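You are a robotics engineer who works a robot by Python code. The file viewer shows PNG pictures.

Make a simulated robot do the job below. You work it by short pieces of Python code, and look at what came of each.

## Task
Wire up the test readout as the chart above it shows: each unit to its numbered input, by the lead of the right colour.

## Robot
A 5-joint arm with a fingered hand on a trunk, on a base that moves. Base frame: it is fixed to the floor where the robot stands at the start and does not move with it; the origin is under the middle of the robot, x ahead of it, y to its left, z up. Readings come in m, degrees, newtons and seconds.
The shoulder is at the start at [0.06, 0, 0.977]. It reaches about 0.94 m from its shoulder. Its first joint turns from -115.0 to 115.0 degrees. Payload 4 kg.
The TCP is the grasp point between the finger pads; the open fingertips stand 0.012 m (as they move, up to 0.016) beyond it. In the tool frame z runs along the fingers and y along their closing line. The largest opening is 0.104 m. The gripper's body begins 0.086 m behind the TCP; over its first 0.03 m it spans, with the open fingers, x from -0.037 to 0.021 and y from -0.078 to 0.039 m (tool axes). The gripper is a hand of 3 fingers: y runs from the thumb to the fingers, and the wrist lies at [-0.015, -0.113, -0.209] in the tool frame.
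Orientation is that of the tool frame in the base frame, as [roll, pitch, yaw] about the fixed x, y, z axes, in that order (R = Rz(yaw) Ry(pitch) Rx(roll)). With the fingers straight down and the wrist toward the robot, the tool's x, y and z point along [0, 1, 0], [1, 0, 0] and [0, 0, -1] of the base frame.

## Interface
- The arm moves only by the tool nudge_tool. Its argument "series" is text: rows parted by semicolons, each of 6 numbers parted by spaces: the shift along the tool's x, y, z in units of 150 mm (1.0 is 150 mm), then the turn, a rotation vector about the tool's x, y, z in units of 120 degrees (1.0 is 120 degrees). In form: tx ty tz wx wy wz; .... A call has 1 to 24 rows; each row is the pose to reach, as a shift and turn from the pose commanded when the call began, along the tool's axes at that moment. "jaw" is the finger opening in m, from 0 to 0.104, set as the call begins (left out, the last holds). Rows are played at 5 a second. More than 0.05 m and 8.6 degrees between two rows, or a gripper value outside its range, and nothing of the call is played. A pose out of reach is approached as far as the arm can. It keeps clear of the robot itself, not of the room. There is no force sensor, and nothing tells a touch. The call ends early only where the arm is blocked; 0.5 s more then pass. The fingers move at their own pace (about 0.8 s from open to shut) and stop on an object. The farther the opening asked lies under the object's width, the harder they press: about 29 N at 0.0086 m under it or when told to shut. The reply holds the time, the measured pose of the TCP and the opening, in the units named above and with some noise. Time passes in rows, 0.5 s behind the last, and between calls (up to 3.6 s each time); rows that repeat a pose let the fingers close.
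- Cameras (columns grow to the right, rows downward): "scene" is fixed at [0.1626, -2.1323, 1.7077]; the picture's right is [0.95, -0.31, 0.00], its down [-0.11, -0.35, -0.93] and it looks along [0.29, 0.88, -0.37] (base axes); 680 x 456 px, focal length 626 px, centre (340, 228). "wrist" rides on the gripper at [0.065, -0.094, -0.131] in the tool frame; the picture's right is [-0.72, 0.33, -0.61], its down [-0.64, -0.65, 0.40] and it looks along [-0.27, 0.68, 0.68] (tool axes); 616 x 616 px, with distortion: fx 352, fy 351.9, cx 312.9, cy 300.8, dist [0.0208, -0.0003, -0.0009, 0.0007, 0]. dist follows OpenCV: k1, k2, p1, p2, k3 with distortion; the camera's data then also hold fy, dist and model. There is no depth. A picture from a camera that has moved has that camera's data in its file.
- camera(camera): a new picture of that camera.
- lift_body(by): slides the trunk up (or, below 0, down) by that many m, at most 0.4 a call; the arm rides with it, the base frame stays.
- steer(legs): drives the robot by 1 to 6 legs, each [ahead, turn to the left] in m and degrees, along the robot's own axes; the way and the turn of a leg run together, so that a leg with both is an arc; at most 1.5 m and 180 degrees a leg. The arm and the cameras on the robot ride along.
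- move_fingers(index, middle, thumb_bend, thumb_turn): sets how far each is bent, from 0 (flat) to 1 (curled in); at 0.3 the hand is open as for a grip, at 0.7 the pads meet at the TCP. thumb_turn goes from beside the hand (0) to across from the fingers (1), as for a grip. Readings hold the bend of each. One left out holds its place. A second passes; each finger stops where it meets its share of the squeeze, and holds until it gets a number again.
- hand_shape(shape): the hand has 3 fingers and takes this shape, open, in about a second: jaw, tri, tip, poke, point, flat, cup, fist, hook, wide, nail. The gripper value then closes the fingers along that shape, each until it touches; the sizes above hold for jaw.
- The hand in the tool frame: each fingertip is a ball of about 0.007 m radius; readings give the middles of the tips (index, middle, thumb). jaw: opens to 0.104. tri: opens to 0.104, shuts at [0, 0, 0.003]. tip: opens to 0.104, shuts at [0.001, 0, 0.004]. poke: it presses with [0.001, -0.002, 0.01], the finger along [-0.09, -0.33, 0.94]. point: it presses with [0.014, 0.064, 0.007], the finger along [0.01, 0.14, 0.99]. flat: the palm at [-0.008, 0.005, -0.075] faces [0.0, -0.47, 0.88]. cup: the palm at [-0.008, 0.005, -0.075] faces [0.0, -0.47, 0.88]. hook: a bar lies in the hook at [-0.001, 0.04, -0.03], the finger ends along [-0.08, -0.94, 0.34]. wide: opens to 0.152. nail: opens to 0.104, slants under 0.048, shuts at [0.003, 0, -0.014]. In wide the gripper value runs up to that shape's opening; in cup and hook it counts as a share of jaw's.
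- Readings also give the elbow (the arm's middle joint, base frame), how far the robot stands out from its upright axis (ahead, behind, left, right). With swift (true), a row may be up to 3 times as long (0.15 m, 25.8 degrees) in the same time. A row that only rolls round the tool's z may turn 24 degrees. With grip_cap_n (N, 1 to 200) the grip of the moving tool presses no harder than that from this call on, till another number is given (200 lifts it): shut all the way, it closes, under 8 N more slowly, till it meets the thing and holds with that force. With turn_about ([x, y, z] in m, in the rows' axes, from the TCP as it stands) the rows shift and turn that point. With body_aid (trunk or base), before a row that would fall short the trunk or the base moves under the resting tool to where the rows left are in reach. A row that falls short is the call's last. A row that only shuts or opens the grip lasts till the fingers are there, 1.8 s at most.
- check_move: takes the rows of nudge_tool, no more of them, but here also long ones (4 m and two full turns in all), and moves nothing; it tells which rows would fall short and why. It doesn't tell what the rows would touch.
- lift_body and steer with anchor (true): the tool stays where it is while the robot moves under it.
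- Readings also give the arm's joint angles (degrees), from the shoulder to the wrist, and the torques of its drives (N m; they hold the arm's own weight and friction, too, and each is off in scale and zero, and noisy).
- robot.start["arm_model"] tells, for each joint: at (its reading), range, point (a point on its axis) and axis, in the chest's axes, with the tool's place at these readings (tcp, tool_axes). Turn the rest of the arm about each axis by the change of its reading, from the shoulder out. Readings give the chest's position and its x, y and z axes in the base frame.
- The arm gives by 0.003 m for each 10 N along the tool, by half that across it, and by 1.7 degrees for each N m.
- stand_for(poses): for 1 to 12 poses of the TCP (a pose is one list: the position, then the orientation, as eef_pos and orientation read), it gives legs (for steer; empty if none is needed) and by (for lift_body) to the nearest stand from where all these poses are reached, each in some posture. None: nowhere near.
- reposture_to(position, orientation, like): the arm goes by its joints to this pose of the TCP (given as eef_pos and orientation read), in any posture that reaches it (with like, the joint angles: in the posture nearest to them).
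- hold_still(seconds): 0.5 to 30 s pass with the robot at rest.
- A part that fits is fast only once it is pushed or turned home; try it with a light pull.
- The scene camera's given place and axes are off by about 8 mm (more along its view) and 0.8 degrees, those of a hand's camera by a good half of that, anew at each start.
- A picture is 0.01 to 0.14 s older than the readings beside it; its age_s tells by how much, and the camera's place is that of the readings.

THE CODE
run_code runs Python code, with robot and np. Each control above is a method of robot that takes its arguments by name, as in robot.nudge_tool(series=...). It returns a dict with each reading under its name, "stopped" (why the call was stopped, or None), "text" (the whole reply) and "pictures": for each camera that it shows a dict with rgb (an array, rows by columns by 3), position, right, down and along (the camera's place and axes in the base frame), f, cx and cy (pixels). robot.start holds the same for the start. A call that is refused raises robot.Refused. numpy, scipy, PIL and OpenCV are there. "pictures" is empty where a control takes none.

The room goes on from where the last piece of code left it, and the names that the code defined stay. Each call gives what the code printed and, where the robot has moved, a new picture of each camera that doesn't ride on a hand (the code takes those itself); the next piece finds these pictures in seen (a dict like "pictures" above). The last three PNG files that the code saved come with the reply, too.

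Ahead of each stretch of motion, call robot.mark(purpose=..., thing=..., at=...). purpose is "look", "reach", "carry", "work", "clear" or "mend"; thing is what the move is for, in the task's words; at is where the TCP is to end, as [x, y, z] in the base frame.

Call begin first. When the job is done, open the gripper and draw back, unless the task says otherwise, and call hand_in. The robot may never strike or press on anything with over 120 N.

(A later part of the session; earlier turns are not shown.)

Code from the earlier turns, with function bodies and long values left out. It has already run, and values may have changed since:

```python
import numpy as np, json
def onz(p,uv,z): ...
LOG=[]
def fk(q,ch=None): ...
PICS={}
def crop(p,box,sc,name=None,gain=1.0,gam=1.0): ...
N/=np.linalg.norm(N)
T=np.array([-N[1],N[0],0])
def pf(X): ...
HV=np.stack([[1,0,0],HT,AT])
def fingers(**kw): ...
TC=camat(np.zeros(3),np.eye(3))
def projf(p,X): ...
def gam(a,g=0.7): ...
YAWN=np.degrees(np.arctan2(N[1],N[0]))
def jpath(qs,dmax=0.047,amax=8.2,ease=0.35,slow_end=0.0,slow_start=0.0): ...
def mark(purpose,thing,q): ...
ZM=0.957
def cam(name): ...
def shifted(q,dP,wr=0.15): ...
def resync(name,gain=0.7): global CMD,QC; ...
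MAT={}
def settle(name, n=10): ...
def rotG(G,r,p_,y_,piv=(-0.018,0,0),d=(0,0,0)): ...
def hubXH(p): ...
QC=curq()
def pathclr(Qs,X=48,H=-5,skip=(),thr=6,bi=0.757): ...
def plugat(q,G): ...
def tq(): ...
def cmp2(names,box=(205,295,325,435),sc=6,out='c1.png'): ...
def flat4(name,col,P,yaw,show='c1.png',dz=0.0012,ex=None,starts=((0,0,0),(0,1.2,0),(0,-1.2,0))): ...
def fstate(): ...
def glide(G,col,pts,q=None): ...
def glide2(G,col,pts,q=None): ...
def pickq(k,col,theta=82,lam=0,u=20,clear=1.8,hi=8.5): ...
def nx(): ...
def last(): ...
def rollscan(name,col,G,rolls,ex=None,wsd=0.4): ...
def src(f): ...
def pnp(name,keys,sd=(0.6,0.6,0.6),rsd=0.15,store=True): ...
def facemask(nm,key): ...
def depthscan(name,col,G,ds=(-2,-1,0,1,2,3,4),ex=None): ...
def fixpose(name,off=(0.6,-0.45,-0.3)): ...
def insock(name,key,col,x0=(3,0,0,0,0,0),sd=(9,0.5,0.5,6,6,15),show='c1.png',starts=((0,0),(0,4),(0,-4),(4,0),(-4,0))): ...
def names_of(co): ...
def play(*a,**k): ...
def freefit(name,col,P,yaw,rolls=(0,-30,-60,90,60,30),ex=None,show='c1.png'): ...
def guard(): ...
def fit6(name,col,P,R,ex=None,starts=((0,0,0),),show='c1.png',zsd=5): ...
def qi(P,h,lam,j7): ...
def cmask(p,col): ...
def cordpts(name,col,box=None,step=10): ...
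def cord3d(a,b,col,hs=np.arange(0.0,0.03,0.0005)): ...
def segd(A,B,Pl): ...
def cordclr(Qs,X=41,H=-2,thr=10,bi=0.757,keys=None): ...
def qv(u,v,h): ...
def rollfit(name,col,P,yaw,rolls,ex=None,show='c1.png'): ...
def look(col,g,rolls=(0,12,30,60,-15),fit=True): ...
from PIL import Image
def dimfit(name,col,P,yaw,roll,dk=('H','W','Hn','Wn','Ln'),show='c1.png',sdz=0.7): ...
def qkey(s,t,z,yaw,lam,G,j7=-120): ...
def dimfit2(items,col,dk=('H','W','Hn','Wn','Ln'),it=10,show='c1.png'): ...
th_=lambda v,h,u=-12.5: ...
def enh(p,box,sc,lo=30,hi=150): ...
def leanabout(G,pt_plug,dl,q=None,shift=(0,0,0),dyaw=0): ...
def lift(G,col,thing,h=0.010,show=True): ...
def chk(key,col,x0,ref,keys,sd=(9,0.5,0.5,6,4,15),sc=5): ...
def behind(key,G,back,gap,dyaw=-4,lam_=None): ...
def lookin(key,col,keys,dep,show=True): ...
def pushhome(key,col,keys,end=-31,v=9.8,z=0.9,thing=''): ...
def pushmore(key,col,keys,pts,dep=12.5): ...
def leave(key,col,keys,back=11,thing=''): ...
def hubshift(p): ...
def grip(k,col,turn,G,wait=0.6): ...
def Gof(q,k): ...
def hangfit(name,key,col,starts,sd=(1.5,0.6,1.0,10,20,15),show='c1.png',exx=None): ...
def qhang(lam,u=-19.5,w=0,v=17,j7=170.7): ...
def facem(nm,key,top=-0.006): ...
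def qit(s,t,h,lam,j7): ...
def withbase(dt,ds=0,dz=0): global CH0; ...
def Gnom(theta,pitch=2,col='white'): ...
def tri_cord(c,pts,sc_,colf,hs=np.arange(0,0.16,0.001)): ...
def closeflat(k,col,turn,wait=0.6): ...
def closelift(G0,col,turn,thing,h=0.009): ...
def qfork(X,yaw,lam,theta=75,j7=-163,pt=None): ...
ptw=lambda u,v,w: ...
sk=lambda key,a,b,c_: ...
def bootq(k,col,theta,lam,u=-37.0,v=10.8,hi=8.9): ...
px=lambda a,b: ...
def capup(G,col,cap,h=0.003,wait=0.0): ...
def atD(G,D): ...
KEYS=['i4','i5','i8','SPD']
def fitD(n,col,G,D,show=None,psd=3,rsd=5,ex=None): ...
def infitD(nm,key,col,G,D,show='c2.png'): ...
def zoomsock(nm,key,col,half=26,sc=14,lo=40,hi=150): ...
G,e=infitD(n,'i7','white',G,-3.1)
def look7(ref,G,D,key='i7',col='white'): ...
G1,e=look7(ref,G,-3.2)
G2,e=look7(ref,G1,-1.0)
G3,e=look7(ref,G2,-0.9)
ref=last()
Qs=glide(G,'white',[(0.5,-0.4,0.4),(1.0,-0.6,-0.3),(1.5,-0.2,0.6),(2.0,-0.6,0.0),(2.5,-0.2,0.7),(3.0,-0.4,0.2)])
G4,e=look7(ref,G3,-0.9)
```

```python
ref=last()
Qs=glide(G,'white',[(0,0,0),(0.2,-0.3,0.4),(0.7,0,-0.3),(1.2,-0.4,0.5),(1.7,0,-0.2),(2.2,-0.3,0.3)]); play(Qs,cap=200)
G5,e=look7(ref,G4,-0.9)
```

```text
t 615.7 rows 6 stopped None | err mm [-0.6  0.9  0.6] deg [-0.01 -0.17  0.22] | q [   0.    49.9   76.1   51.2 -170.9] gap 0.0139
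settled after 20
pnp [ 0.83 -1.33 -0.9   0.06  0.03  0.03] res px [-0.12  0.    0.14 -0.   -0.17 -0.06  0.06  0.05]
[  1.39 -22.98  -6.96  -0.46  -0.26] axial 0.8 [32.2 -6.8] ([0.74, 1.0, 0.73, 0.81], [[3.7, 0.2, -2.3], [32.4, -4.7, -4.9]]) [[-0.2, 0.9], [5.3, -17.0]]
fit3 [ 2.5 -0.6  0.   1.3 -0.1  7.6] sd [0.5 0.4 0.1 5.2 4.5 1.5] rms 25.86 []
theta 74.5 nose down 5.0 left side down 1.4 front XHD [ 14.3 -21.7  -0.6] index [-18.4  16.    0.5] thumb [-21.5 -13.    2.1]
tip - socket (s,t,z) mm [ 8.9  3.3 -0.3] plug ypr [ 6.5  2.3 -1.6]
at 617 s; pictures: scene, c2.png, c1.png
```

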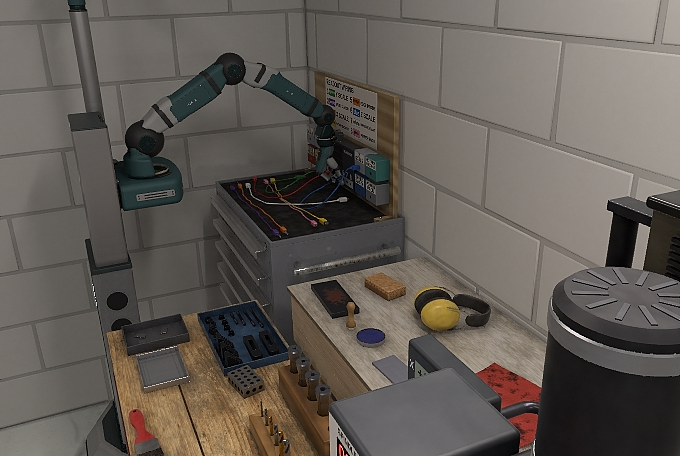

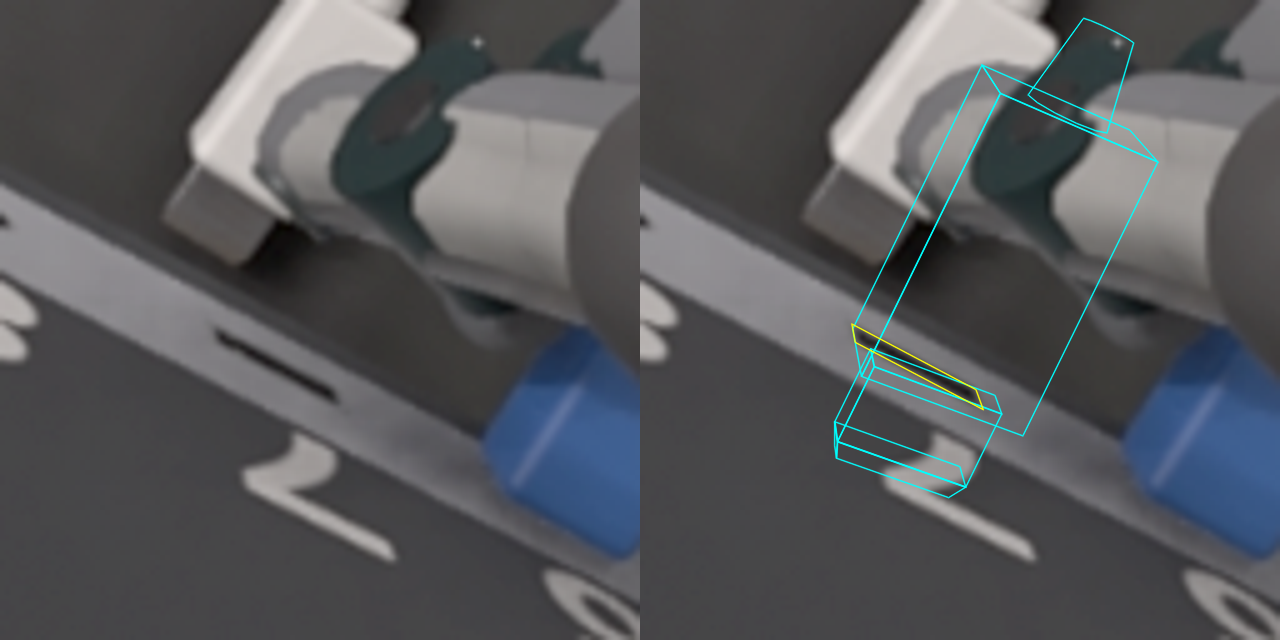

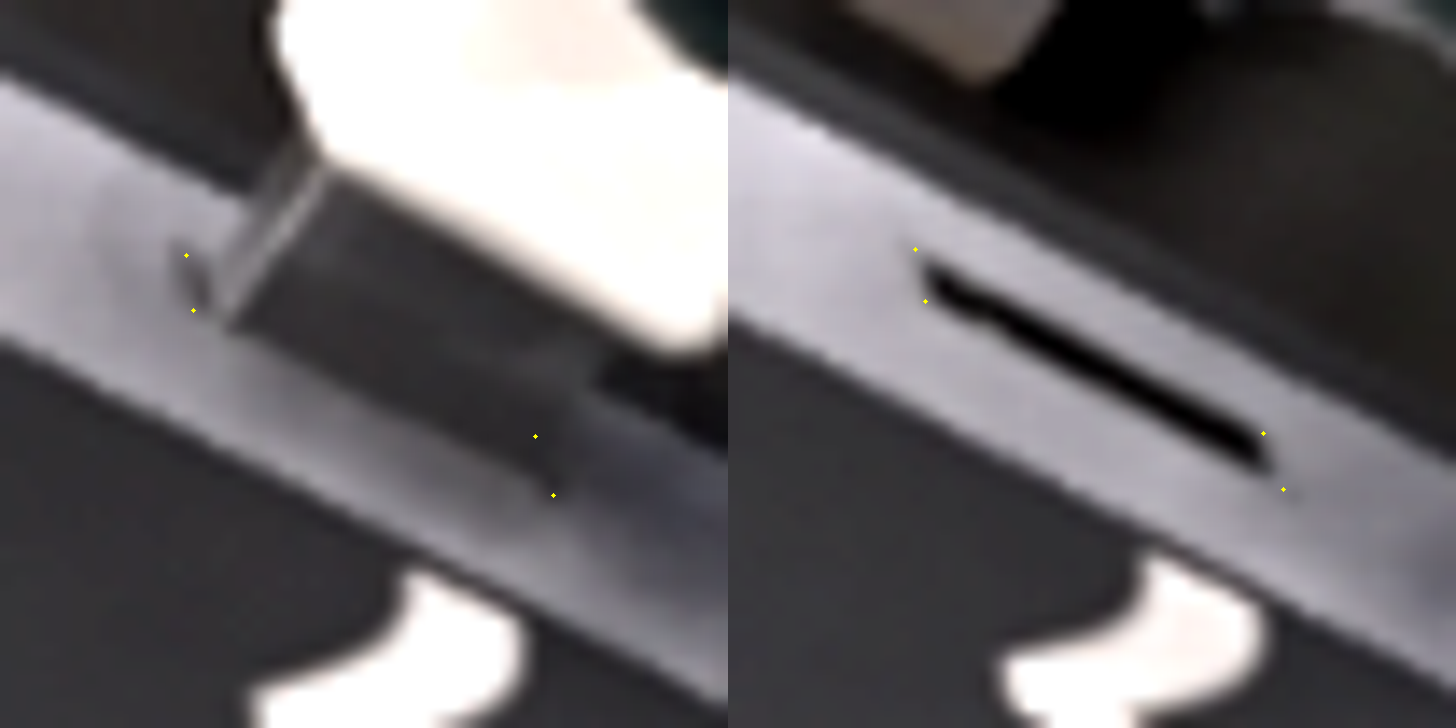

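```python
n=nx(); p=settle(n); pnp(n,KEYS); c=cam(n); u0=projf(TC,G4[0]+G4[1]@[0.004,0,0])[0]; print(u0)
Image.fromarray(gam(p['rgb'],0.7)).save('c2.png')
P_=np.array(onz(c,(220,342),ZM+0.012)).ravel(); P_[2]=ZM+0.0072
G_,m=flat4(n,'white',P_,YAWN-3,show='c1.png')
```

```text
settled after 2
pnp [ 0.83 -1.33 -0.89  0.06  0.03  0.03] res px [-0.12  0.    0.14 -0.   -0.18 -0.07  0.06  0.05]
[248.6793 381.9665]
flat [ 0.0051 -0.2331] yaw -9.2 moved [1.6 0.9] -6.2 rms 15.3
theta 90.3 nose down 2.7 left side down 0.5 front XHD [ 28.5 -25.5  62.3] index [-29.   24.   63.6] thumb [-24.   -4.6  66.1]
at 617 s; pictures: c2.png, c1.png
```

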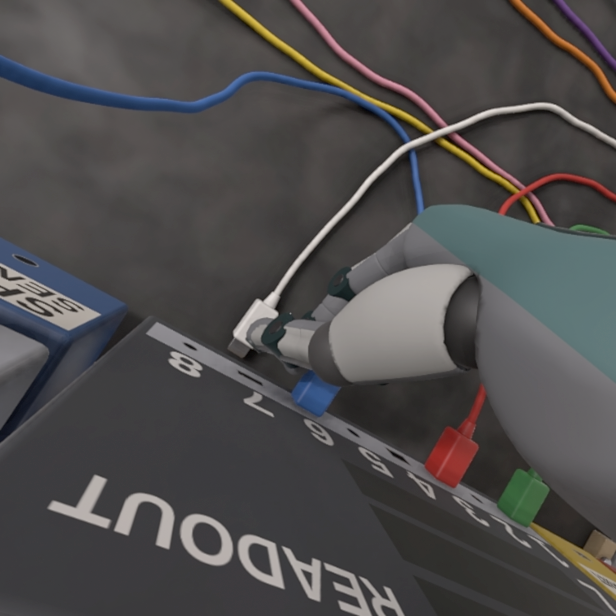

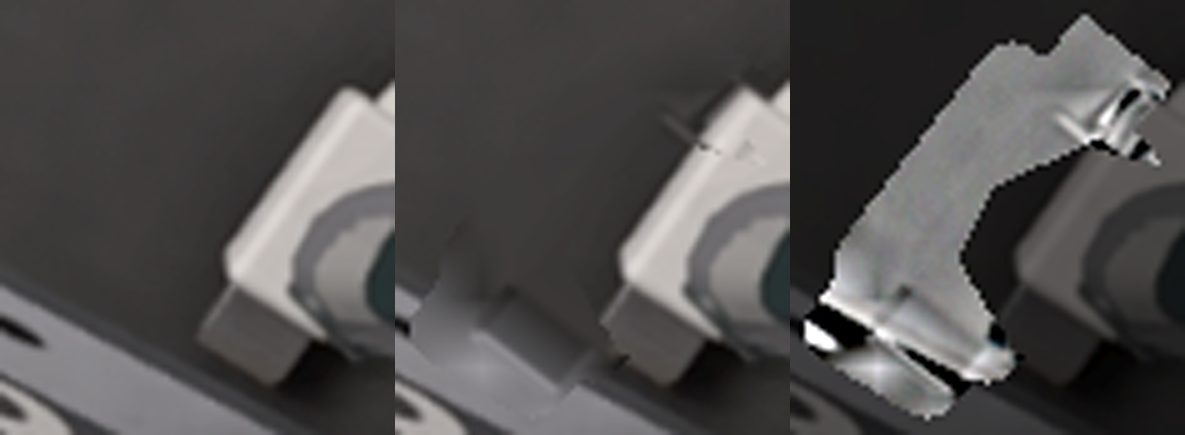

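```python
P_=np.array(onz(c,(245,338),ZM+0.012)).ravel(); P_[2]=ZM+0.0072
G_,m=flat4(n,'white',P_,YAWN-3,show='c1.png'); MAT['whiteR']=m
```

```text
flat [-0.0027 -0.2214] yaw -2.9 moved [3.5 0.9] 0.1 rms 16.8
theta 83.9 nose down 2.8 left side down 0.2 front XHD [ 18.1 -16.1  62. ] index [-17.8  15.8  63.6] thumb [-16.  -13.3  66.1]
at 617 s; pictures: c1.png
```

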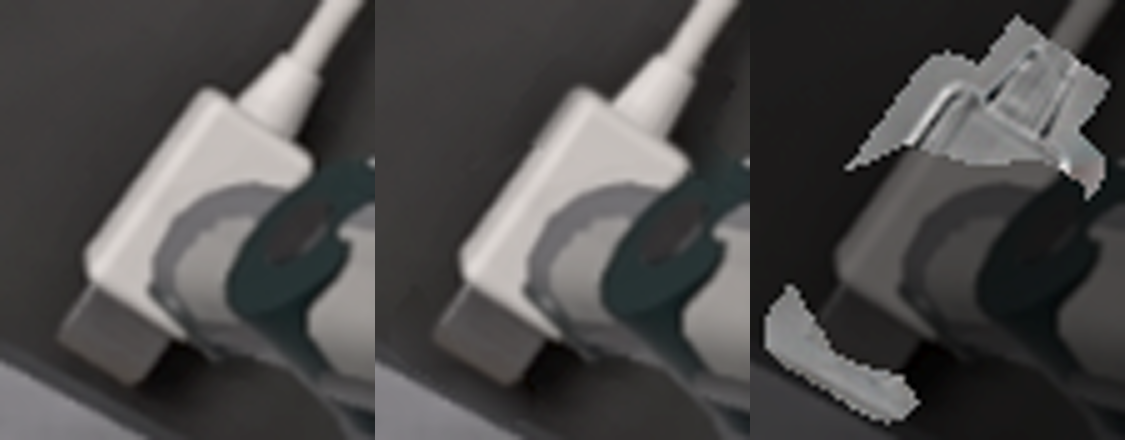

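```python
resync(last())
qg=pickq('whiteR','white',80,1.5,22.0,1.8,9.2); print(qg.round(1))
q0_=shifted(QC,-0.012*N-0.004*T); q1=shifted(qg,-0.024*T-0.010*N+[0,0,0.052]); q2=shifted(qg,-0.022*T-0.004*N+[0,0,0.022]); q3=shifted(qg,[0,0,0.0135])
Qs=jpath([QC,q0_,q1,q2,q3],dmax=0.013); print(len(Qs),pathclr(Qs+[qg],40,-5,thr=4),cordclr(Qs+[qg],40,-5,thr=4))
mark('mend','white lead, right plug',qg)
fingers(index=0.757,thumb_bend=0.712,thumb_turn=0.675)
play(Qs); print(tq(),fstate()); n=nx(); p=settle(n); G0,MAT['whiteR']=flat4(n,'white',*MAT['whiteR'],show='c1.png'); print(hubXH(p))
Image.fromarray(gam(p['rgb'],0.7)).save('c2.png')
```

```text
[  -0.5   56.9   74.7   47.  -166.5]
9 [(-0.3, 'th1', 'whiteR', 9), (0.9, 'th3', 'in i6', 9), (1.3, 'mid2', 'boot i6', 4), (1.3, 'th1', 'mat', 9), (1.5, 'idx1', 'whiteR', 9), (2.2, 'idx1', 'in i6', 0), (2.4, 'idx1', 'mat', 9), (2.6, 'th3', 'boot i6', 9), (3.3, 'idx2', 'mat', 9)] [(-11.0, 'mid3', 'blue i6', 6), (-2.2, 'palmI', 'blue i6', 9), (-0.9, 'mid2', 'blue i6', 4), (0.5, 'palmM', 'blue i6', 9), (1.2, 'idx3', 'blue i6', 8)]
bend [0.75, 1.0, 0.72, 0.74] stopped None gap 0.0185 
 tips tool [[5.9, -5.5, -3.9], [-10.0, -8.1, -57.4], [39.2, -8.1, -1.4]] 
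 XHD [[5.9, -2.0, -6.4], [-10.0, 28.1, -50.7], [39.2, -5.6, -6.0]]
t 620.1 rows 9 stopped None | err mm [ 1.  -1.6  0.6] deg [ 0.02 -0.17  0.12] | q [  -0.4   55.3   75.    48.  -166.7] gap 0.0191
[ -2.09 -22.94  -6.16  -0.35  -0.27] ([0.75, 1.0, 0.76, 0.76], [[5.9, -2.0, -6.4], [39.2, -5.6, -6.0]])
settled after 3
flat [-0.0029 -0.2203] yaw -2.4 moved [-0.3  1.1] 0.4 rms 13.4
theta 79.6 nose down 1.7 left side down 0.1 front XHD [ 15.9 -24.   11.2] index [-20.3  13.7  17. ] thumb [-22.8 -19.7  16.5]
[39.8 -4.8]
at 620 s; pictures: scene, c1.png, c2.png
```

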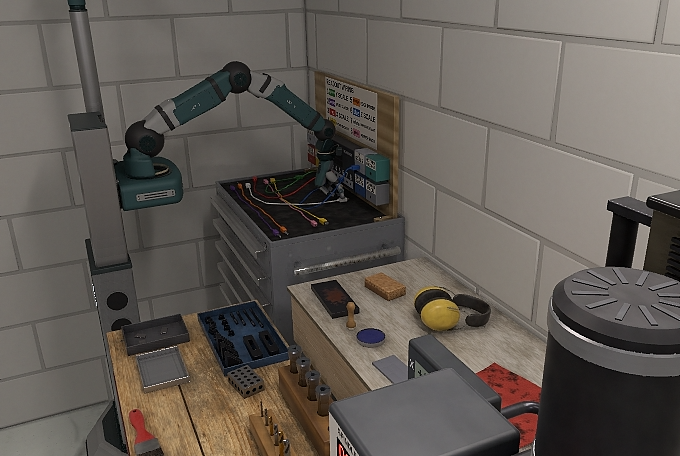

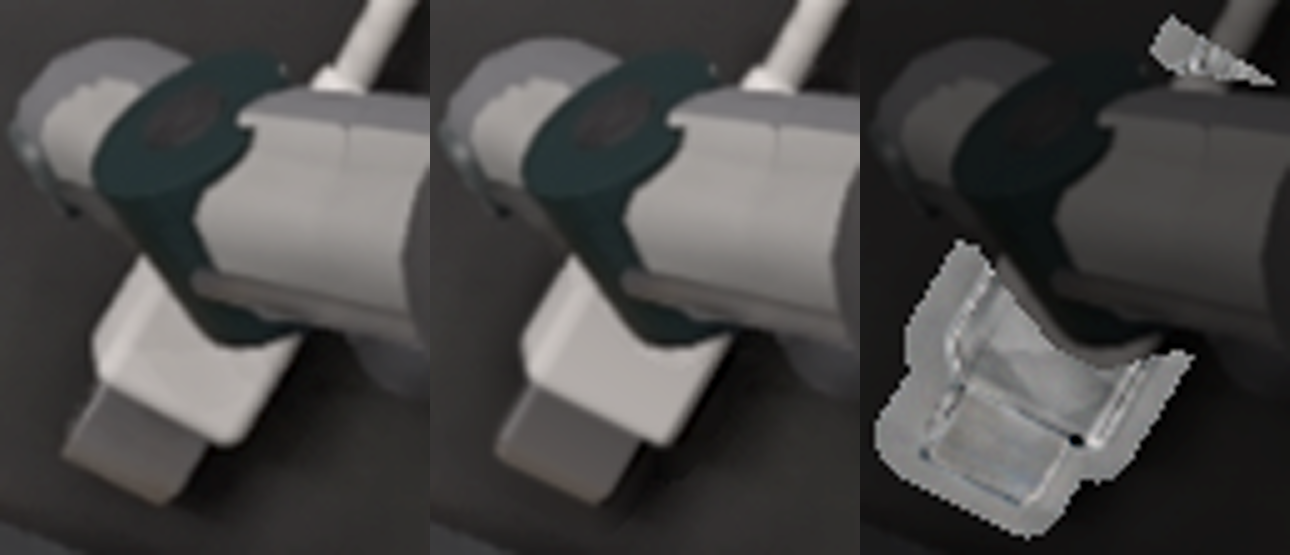

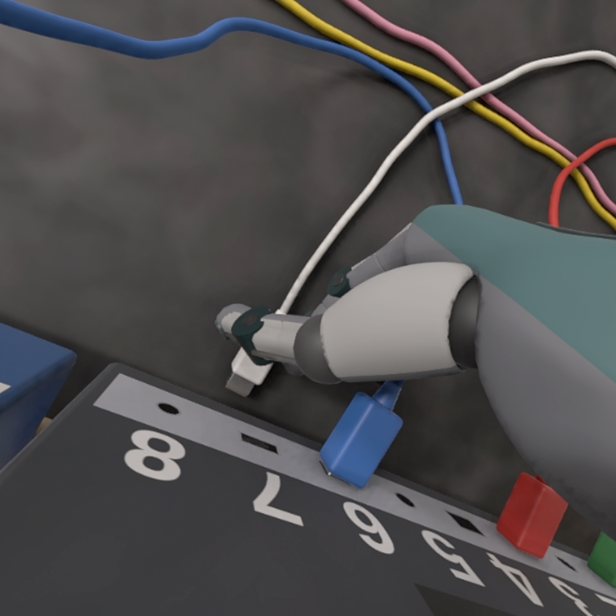

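```python
resync(last())
qg=pickq('whiteR','white',79.5,1.5,22.3,1.9,9.2)
P_g=fk(qg)[0]; P_c=fk(QC)[0]; d_=P_g-P_c; print((pf(P_g)-pf(P_c))*1000)
Qs=[shifted(QC,[0,0,-0.003]-0.001*N),shifted(QC,[0,0,-0.006]-0.002*N+0.0005*T),shifted(qg,[0,0,0.005]-0.0005*T),shifted(qg,[0,0,0.002]),qg]
play(Qs); print(tq(),fstate()); n=nx(); p=settle(n); G0,MAT['whiteR']=flat4(n,'white',*MAT['whiteR'],show='c1.png'); print(hubXH(p)); crop(p,(150,230,450,530),2.5,'c2.png',gam=0.65)
```

```text
[ -1.1153   1.937  -13.854 ]
t 621.5 rows 5 stopped None | err mm [-0.3  0.4  0.8] deg [ 0.01 -0.27  0.28] | q [  -0.7   56.5   75.3   46.5 -166.5] gap 0.0191
[ -0.3  -22.78  -6.8   -0.37  -0.2 ] ([0.75, 1.0, 0.76, 0.76], [[5.9, -2.0, -6.4], [40.4, -5.3, -6.3]])
settled after 2
flat [-0.0028 -0.2197] yaw -3.2 moved [0.1 0.6] -0.8 rms 11.8
theta 80.6 nose down 1.7 left side down 0.2 front XHD [ 18.2 -26.7  -2.2] index [-22.4  16.2   3.5] thumb [-24.9 -18.4   3.2]
[39.8 -4.7]
at 621 s; pictures: scene, c1.png, c2.png
```

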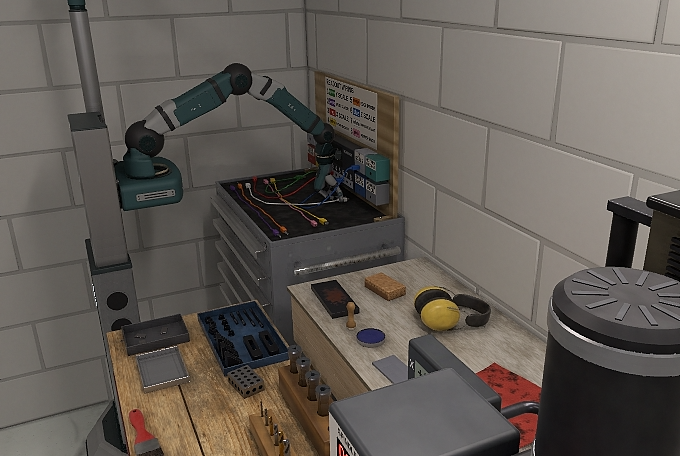

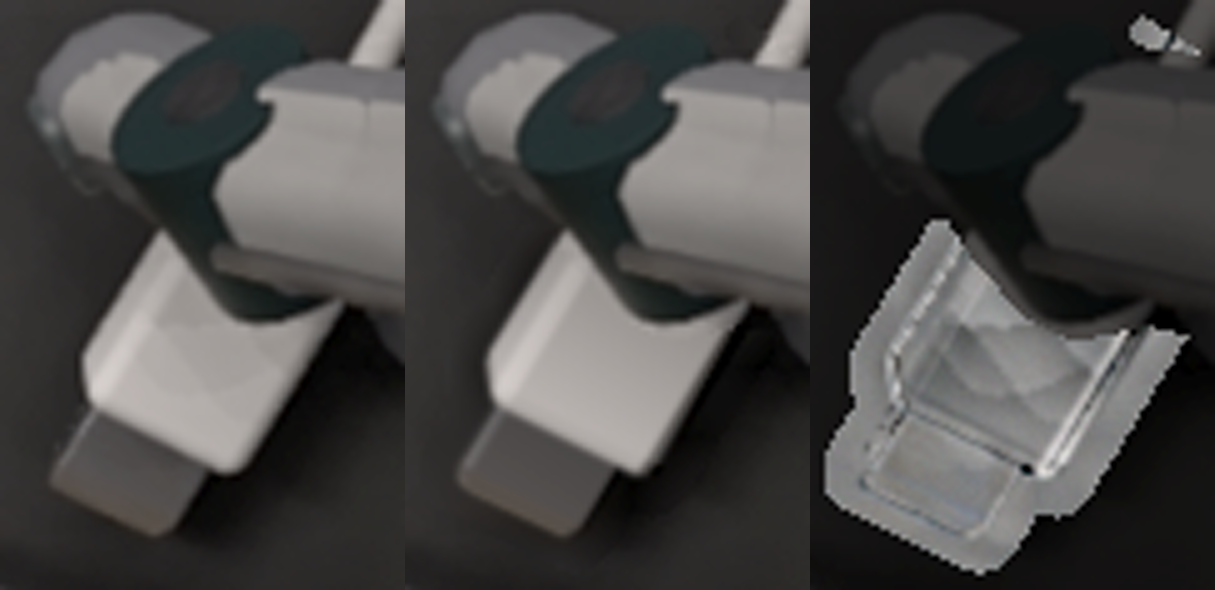

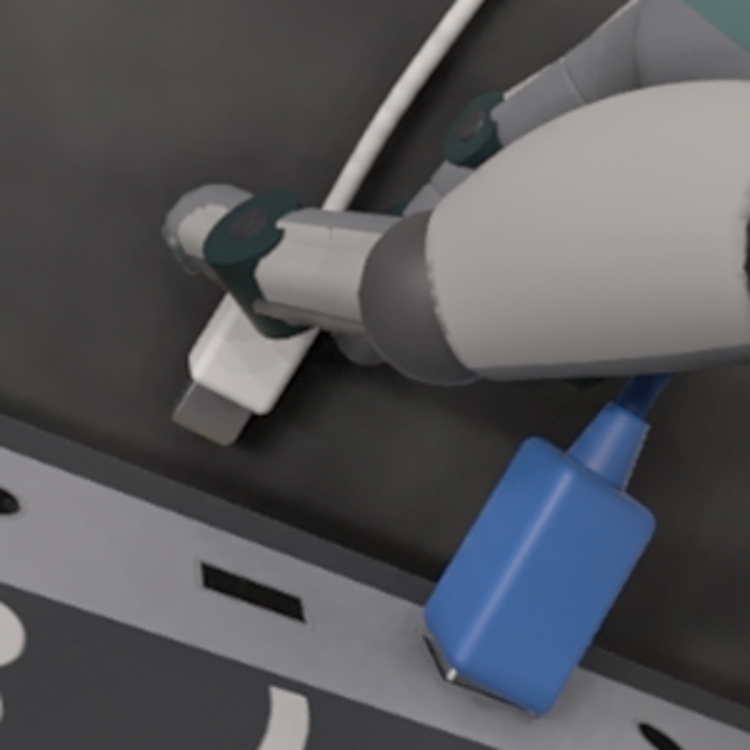

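```python
play([shifted(QC,[0,0,-0.0008]+0.0010*N)],quiet=True); n=nx(); p=settle(n,n=5); G0,MAT['whiteR']=flat4(n,'white',*MAT['whiteR'],show=None); D0=(HV@G0[0])[2]*1000
ref=last(); fingers(thumb_turn=0.745); print(tq()); fingers(thumb_turn=0.785); print(tq())
Qs=[shifted(QC,v) for v in ([0,0,0.002]-0.0005*T,-0.002*N-0.003*T+[0,0,0.004],-0.006*N-0.009*T+[0,0,0.006],-0.011*N-0.017*T+[0,0,0.007])]
mark('carry','white lead, right plug',Qs[-1]); play(Qs); print(fstate()); n=nx(); p=settle(n); print('hub',hubXH(p),tq())
G=fitD(n,'white',rotG(G0,0,0,-3,d=(0,2.5,0)),D0,show='c2.png'); cmp2([ref,n],box=(195,290,345,435),sc=4)
```

```text
flat [-0.0028 -0.22  ] yaw -3.2 moved [ 0.1 -0.3] -0.0 rms 11.9
theta 80.5 nose down 1.7 left side down 0.1 front XHD [ 17.6 -25.9  -3.1] index [-21.7  15.4   2.7] thumb [-24.1 -19.2   2.4]
bend [0.75, 1.0, 0.62, 0.78] stopped None gap 0.0146 
 tips tool [[6.4, -3.9, -3.1], [-9.3, -7.2, -57.5], [35.8, -7.0, -4.4]] 
 XHD [[6.4, -1.2, -4.8], [-9.3, 28.9, -50.3], [35.8, -2.9, -7.7]]
[  0.73 -22.07  -6.52  -0.33  -0.22]
bend [0.75, 1.0, 0.75, 0.79] stopped None gap 0.0179 
 tips tool [[5.7, -4.8, -3.5], [-9.3, -7.2, -57.5], [37.7, -1.9, -5.5]] 
 XHD [[5.7, -1.7, -5.7], [-9.3, 28.9, -50.3], [37.7, 1.8, -5.5]]
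[  0.75 -22.34  -6.66  -0.39  -0.18]
t 625.6 rows 4 stopped None | err mm [ 0.5 -0.   0. ] deg [-0.01 -0.16  0.08] | q [   1.    54.4   78.4   45.5 -168.1] gap 0.0201
([0.77, 1.0, 0.75, 0.79], [[3.3, -5.3, -12.0], [38.4, 3.3, -6.3]])
settled after 2
hub [35.9 -2.4] [  1.   -22.69  -6.88  -0.23  -0.15]
fit3 [  0.5  -8.7  -0.  -38.    0.2  19.1] sd [0.1 0.1 0.1 0.5 0.6 0.3] rms 14.68 [(np.float64(15.83), [-40.5, 3.0, 18.6]), (np.float64(16.09), [-17.7, 6.0, 6.9])]
theta 64.4 nose down 2.0 left side down 37.6 front XHD [ 18.9 -25.5  -3. ] index [-11.8  12.8  20.7] thumb [-34.4  -5.4  -1.5]
at 626 s; pictures: scene, c2.png, c1.png
```

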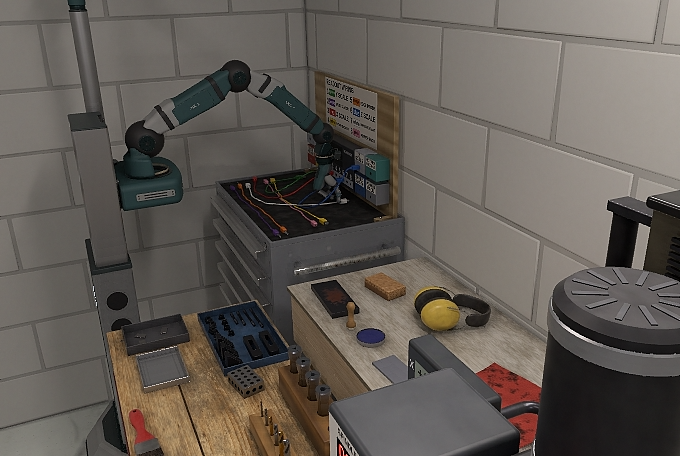

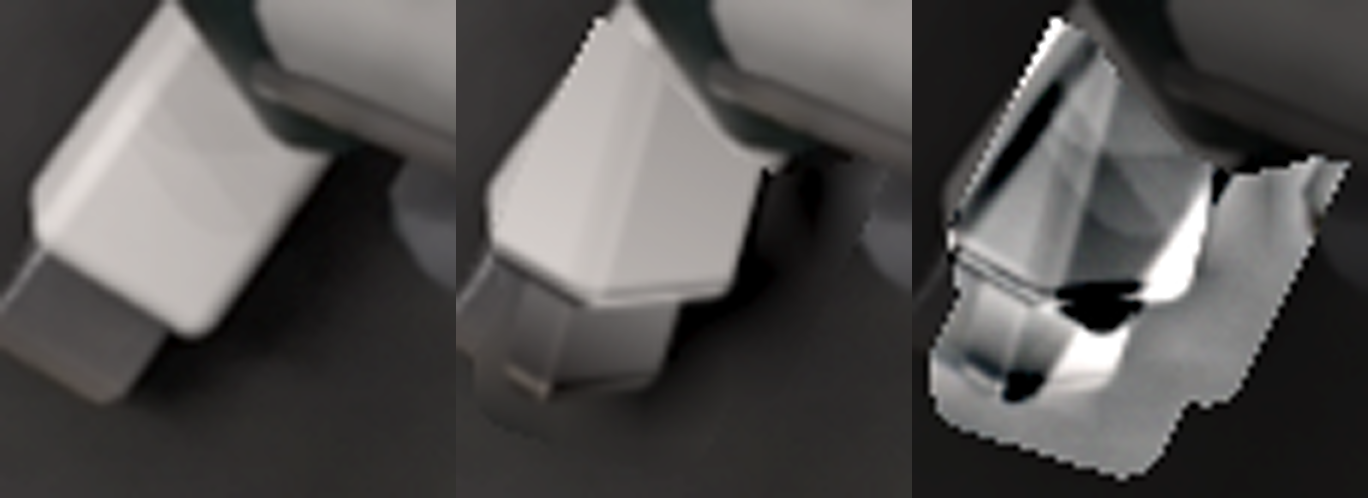

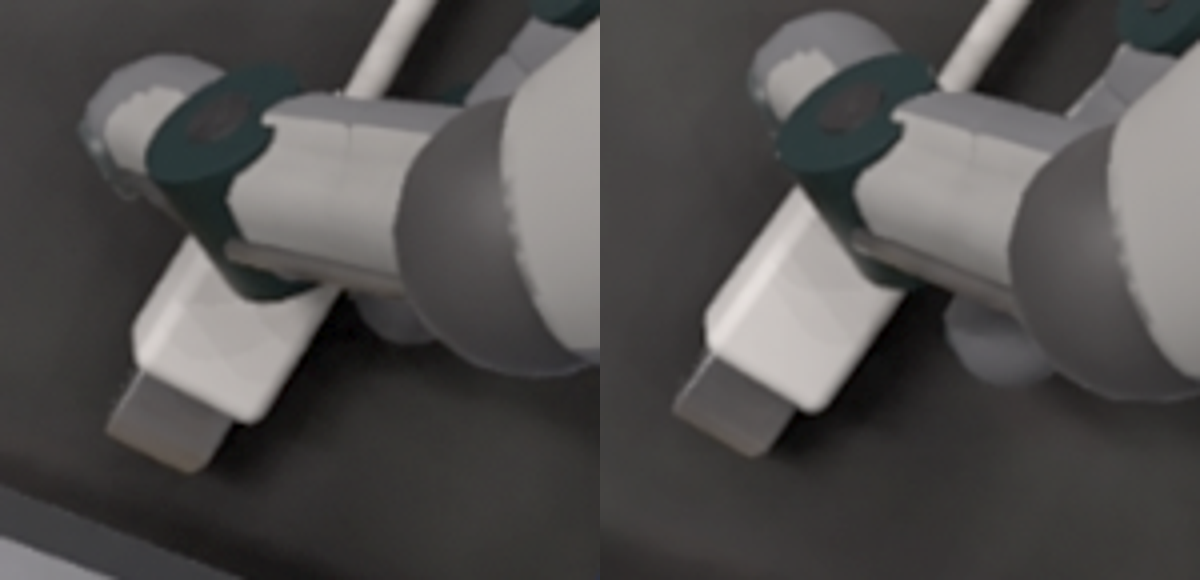

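```python
n=last(); c=cam(n); P_=np.array(onz(c,(234,386),ZM+0.012)).ravel(); P_[2]=ZM+0.0072
G0,m=flat4(n,'white',P_,YAWN-6,show='c1.png'); crop(PICS[n],(150,230,450,530),2.5,'c2.png',gam=0.65)
for i in range(len(LOG)-5,len(LOG)): l=LOG[i]; print(l['time_s'],l['bend'],(np.array(l['fingertips'])@HV.T*1000).round(1).tolist(),l['shape'])
print(robot.start['text'][:3000] if 'text' in robot.start else robot.start.keys())
```

```text
flat [-0.0112 -0.2392] yaw -7.6 moved [-0.5  0.4] -1.6 rms 11.6
theta 84.7 nose down 1.6 left side down 0.2 front XHD [ 19.9 -28.1   3.3] index [-21.6  18.5  14.7] thumb [-33.1 -15.6   8.6]
621.5 [0.75, 1.0, 0.76, 0.76] [[5.9, -2.0, -6.4], [-8.5, 28.5, -51.3], [40.4, -5.3, -6.3]] fingers
622.0 [0.75, 1.0, 0.76, 0.76] [[5.9, -2.0, -6.4], [-9.3, 28.9, -50.3], [40.4, -5.3, -6.3]] fingers
623.0 [0.75, 1.0, 0.62, 0.78] [[6.4, -1.2, -4.8], [-9.3, 28.9, -50.3], [35.8, -2.9, -7.7]] fingers
624.3 [0.75, 1.0, 0.75, 0.79] [[5.7, -1.7, -5.7], [-9.3, 28.9, -50.3], [37.7, 1.8, -5.5]] fingers
625.6 [0.77, 1.0, 0.75, 0.79] [[3.3, -5.3, -12.0], [-10.0, 28.9, -49.3], [38.4, 3.3, -6.3]] fingers
time_s: 0.0
eef_pos: [0.2654, -0.461, 1.3395]
orientation: [179.9, -0.5, 21.6]
finger_gap: 0.1035
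shape: jaw
bend: [0.3, 0.3, 0.3, 0.97]
fingertips: [[0.0059, 0.0587, 0.0031], [-0.011, 0.0587, 0.0042], [-0.0003, -0.0588, 0.0023]]
joint angles: [67.7, 20.9, 0.0, 26.3, 0.0, 95.9, 0.9]
joint torques: [1.09, -14.8, -1.2, -5.98, -0.07, -0.94, -0.11]
elbow: [0.1192, -0.1438, 1.2804]
trunk travel left (down, up): [-0.49, 0.5]
robot x, y, heading: [-0.0021, 0.0021, 0.1]
stands out: [0.303, 0.286, 0.326, 0.538]
chest position: [-0.0001, -0.0009, 0.9774]
chest axes: [[1.0, 0.0, 0.0], [0.0, 1.0, 0.0], [0.0, 0.0, 1.0]]
at 626 s; pictures: c1.png, c2.png
```

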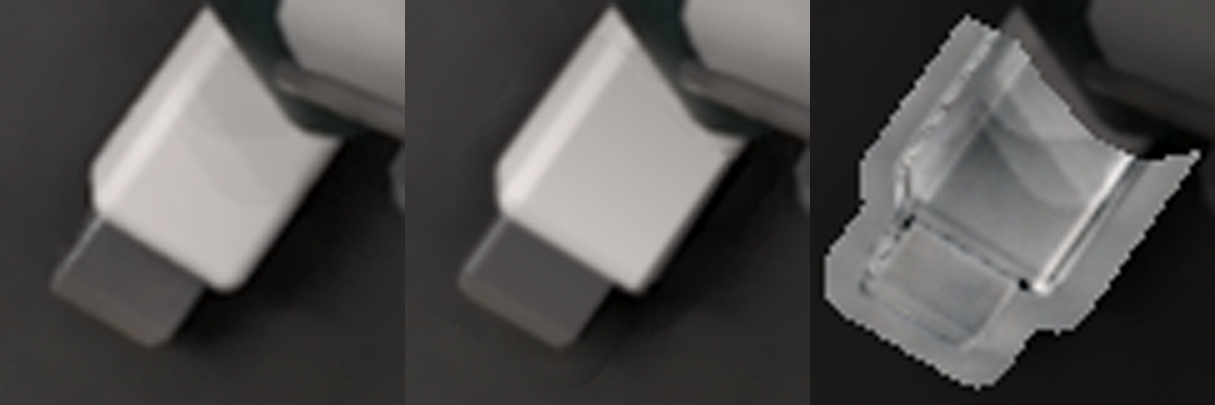

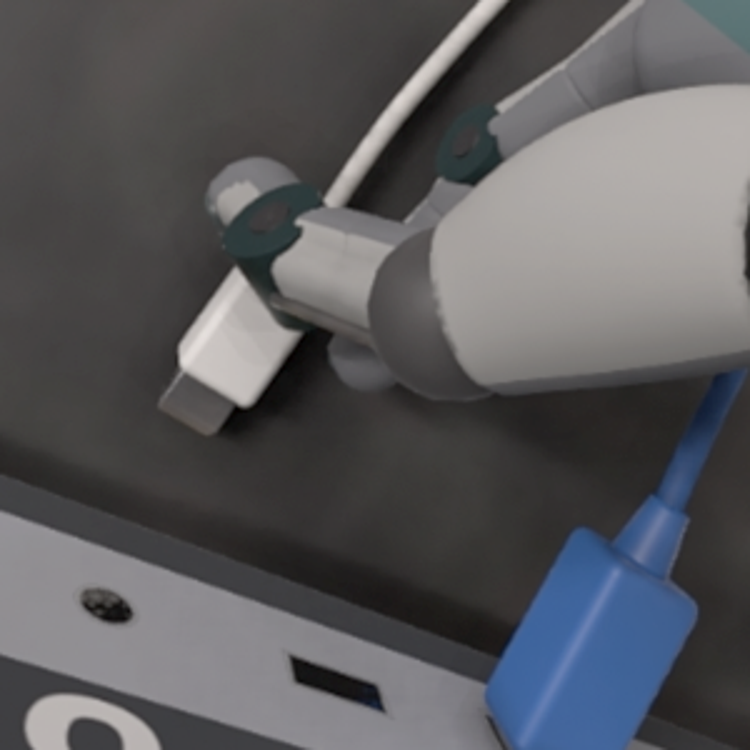

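```python
MAT['whiteR']=m; resync(last())
qg=pickq('whiteR','white',79.5,1.5,22.3,1.9,8.9); print(qg.round(1),(pf(fk(qg)[0])-pf(fk(QC)[0]))*1000)
mark('mend','white lead, right plug',qg)
play([shifted(QC,[0,0,0.003])],quiet=True); fingers(index=0.757,thumb_bend=0.706,thumb_turn=0.672)
Qs=jpath([QC,shifted(qg,[0,0,0.007]),qg],dmax=0.005); print(pathclr(Qs,40,-6,thr=3),cordclr(Qs,40,-6,thr=3))
play(Qs,cap=18); print(tq(),fstate()); n=nx(); p=settle(n); G0,MAT['whiteR']=flat4(n,'white',*MAT['whiteR'],show='c1.png'); print(hubXH(p))
```

```text
[   0.7   56.2   76.1   46.2 -162.5] [ 3.7309 -0.4647 -6.3504]
bend [0.75, 1.0, 0.73, 0.76] stopped None gap 0.0206 
 tips tool [[5.5, -4.2, -3.9], [-10.0, -6.6, -56.8], [39.9, -9.4, -3.0]] 
 XHD [[5.5, -1.0, -5.6], [-10.0, 28.9, -49.3], [39.9, -5.7, -8.1]]
[(-0.1, 'th1', 'whiteR', 3), (1.4, 'idx1', 'whiteR', 2), (1.7, 'th1', 'mat', 3), (2.1, 'idx1', 'mat', 3)] [(-9.9, 'mid3', 'blue i6', 0), (-6.9, 'palmM', 'blue i6', 3)]
t 628.1 rows 4 stopped None | err mm [-0.9 -0.2  1. ] deg [-0.01  0.22  0.21] | q [   0.8   56.1   76.    46.6 -162.7] gap 0.0205
[  1.14 -24.01  -6.38  -0.3   -0.23] ([0.75, 1.0, 0.75, 0.76], [[5.5, -1.0, -5.6], [40.4, -4.8, -7.0]])
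settled after 2
flat [-0.0096 -0.238 ] yaw -7.1 moved [1.4 1.4] 0.5 rms 11.5
theta 79.2 nose down 1.3 left side down 0.2 front XHD [ 16.7 -27.6  -2.4] index [-24.1  16.    2.8] thumb [-26.9 -19.    4. ]
[39.8 -4.6]
at 628 s; pictures: scene, c1.png
```

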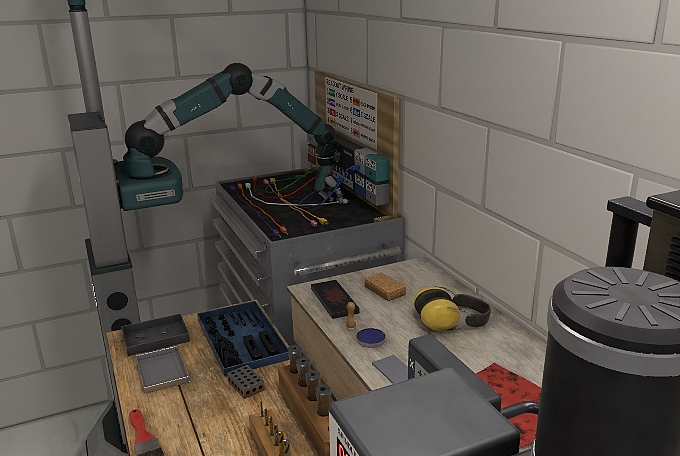

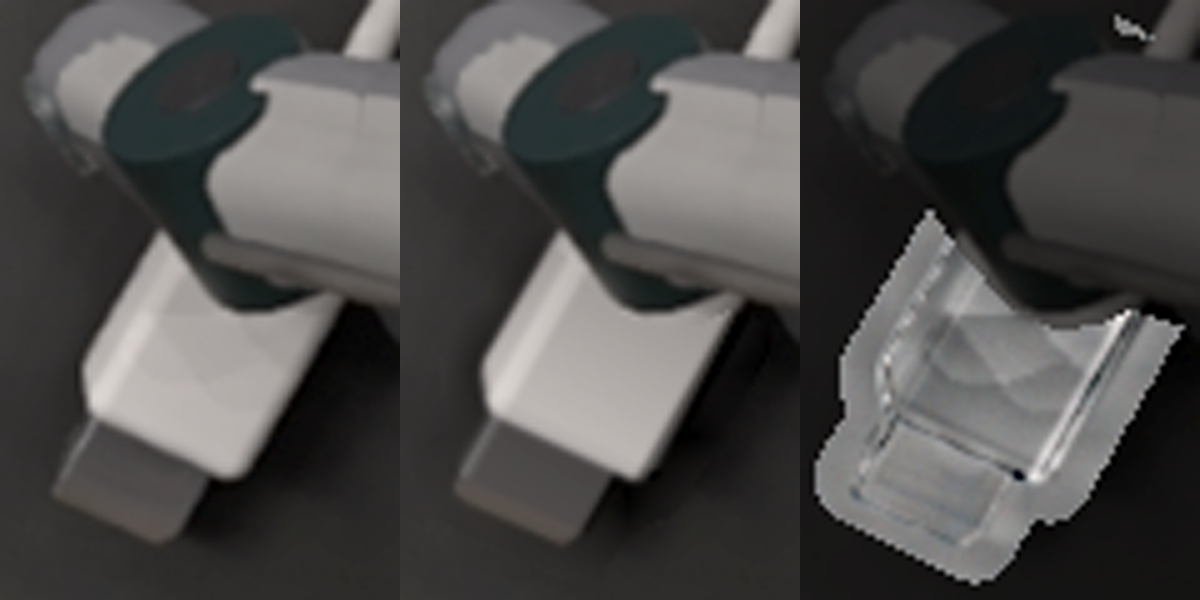

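```python
def fixto(G0,XHD):
    d=HV@G0[0]-np.array(XHD)/1000; return shifted(QC,fk(QC)[1]@HV.T@d)
play([fixto(G0,(17.4,-25.0,-3.3))],quiet=True); n=nx(); p=settle(n,n=5); G0,MAT['whiteR']=flat4(n,'white',*MAT['whiteR'],show=None); D0=(HV@G0[0])[2]*1000
ref=last(); fingers(thumb_turn=0.80); print(tq())
Qs=[shifted(QC,v) for v in ([0,0,0.002],-0.001*N-0.001*T+[0,0,0.0045],-0.004*N-0.003*T+[0,0,0.007])]
mark('carry','white lead, right plug',Qs[-1]); play(Qs); print(fstate()); n=nx(); p=settle(n); print('hub',hubXH(p),tq())
G=fitD(n,'white',rotG(G0,0,0,-3,d=(0,2.5,0)),D0,show='c2.png'); cmp2([ref,n],box=(195,290,345,435),sc=4)
```

```text
flat [-0.009  -0.2385] yaw -6.5 moved [ 0.7 -0.4] 0.6 rms 11.9
theta 78.6 nose down 1.2 left side down 0.1 front XHD [ 17.7 -25.3  -3.6] index [-21.4  16.7   1.6] thumb [-24.6 -18.3   2.9]
bend [0.75, 1.0, 0.73, 0.8] stopped None gap 0.0139 
 tips tool [[4.8, -4.0, -3.0], [-10.0, -6.6, -56.8], [33.3, -5.8, -2.0]] 
 XHD [[4.8, -1.4, -4.8], [-10.0, 28.9, -49.3], [33.3, -3.4, -5.1]]
[  0.37 -21.37  -5.79  -0.36  -0.16]
t 630.9 rows 3 stopped None | err mm [-0.7  0.4  0.5] deg [-0.06  0.23  0.21] | q [   1.    55.3   76.6   46.8 -163. ] gap 0.0126
([0.74, 1.0, 0.69, 0.84], [[5.4, -0.6, -4.1], [27.3, -16.2, -9.1]])
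settled after 3
hub [ 29.9 -14.5] [  1.06 -22.89  -6.99  -0.24  -0.2 ]
fit3 [ -1.7  -1.2  -0.   -9.   -1.7 -11. ] sd [0.1 0.1 0.1 1.  0.9 0.4] rms 17.81 [(np.float64(17.86), [-7.8, -1.5, -11.1]), (np.float64(17.93), [-7.6, -3.0, -10.5])]
theta 92.6 nose down -0.6 left side down 9.4 front XHD [ 21.  -23.5  -4.2] index [-23.7  14.4   2.5] thumb [-7.  -7.3  3.8]
at 631 s; pictures: scene, c2.png, c1.png
```

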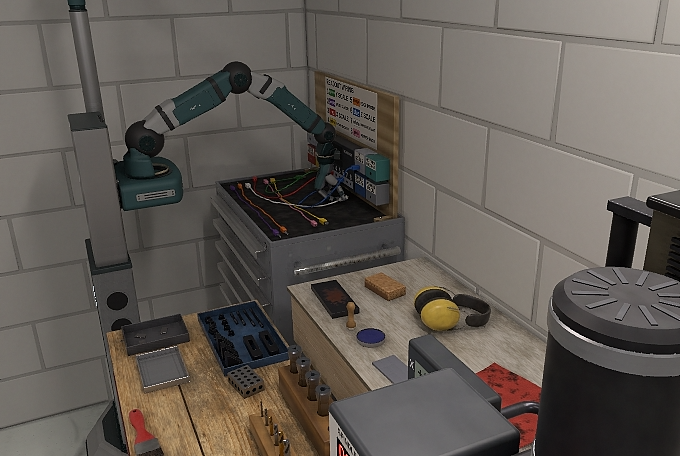

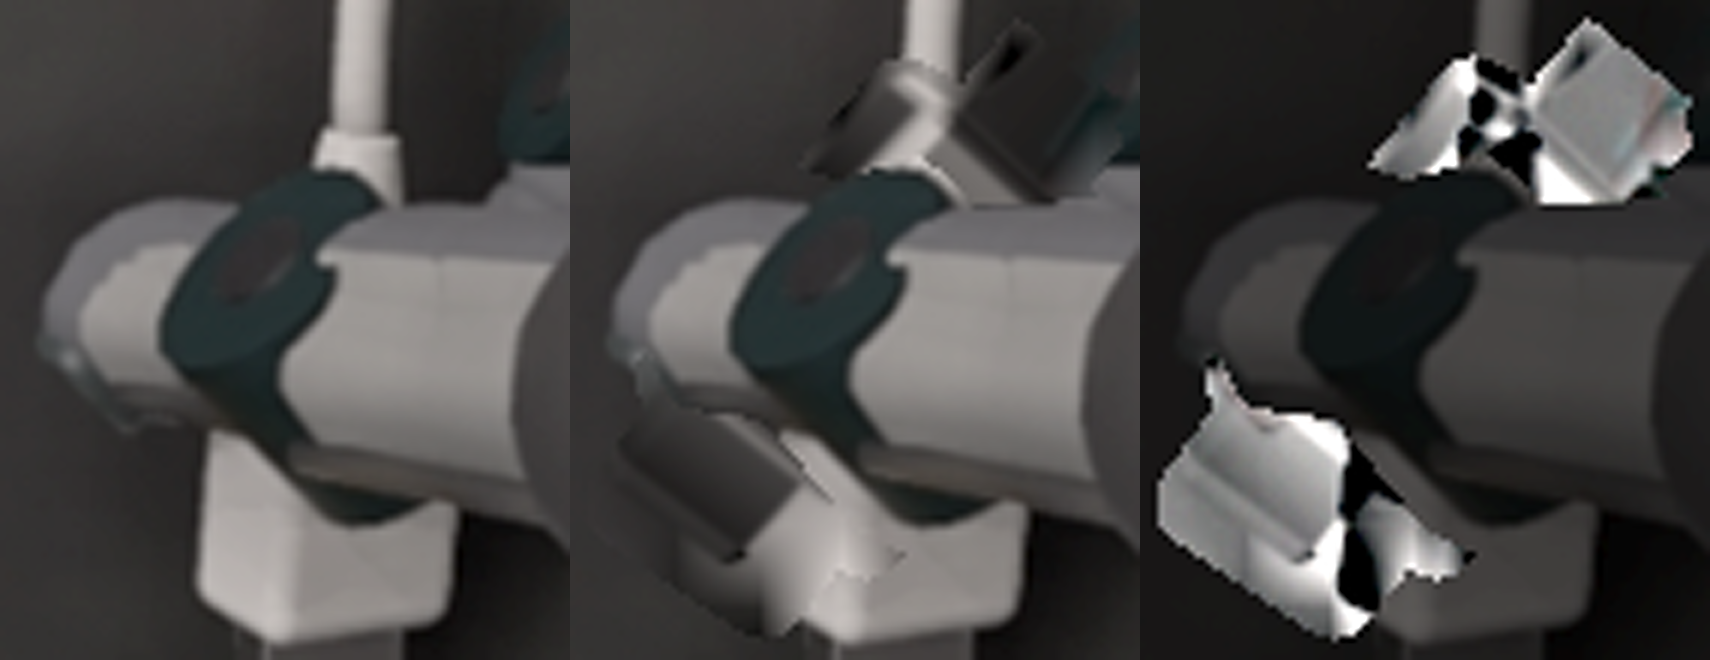

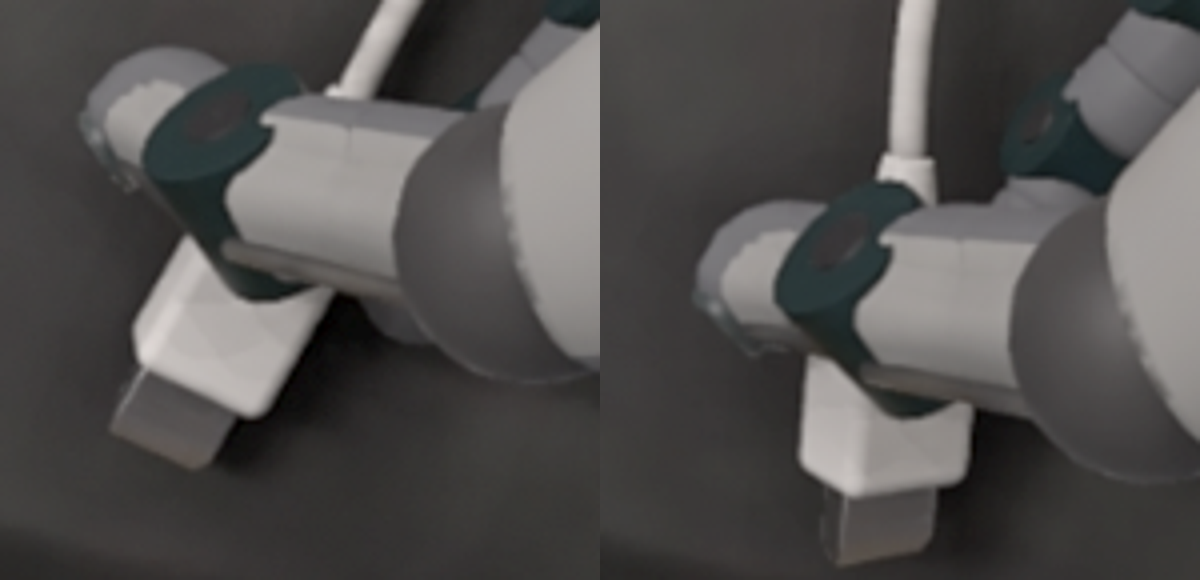

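```python
n=last()
Gs=(TC['position']*0+G0[0],G0[1]); Gs=rotG(G0,-12,0,24,piv=(-0.021,0.012,0),d=(0,2,0))
G=fitD(n,'white',Gs,-3.0,show='c2.png',rsd=10); resync(n); print(plugat(QC,G))
```

```text
fit3 [  2.5   0.7   0.  -11.1  -4.4  -0.3] sd [0.1 0.  0.1 0.6 0.4 0.2] rms 12.69 [(np.float64(12.7), [-11.0, -4.6, -0.3]), (np.float64(12.7), [-10.5, -4.7, -0.2])]
theta 54.0 nose down -3.3 left side down 22.7 front XHD [  2.2 -27.9  -4.2] index [-24.   12.    6.4] thumb [-23.9 -14.7   0.6]
(array([-0.0064, -0.2274,  0.9746]), array([ 18. ,  -4.5, -23.2]))
at 631 s; pictures: c2.png
```

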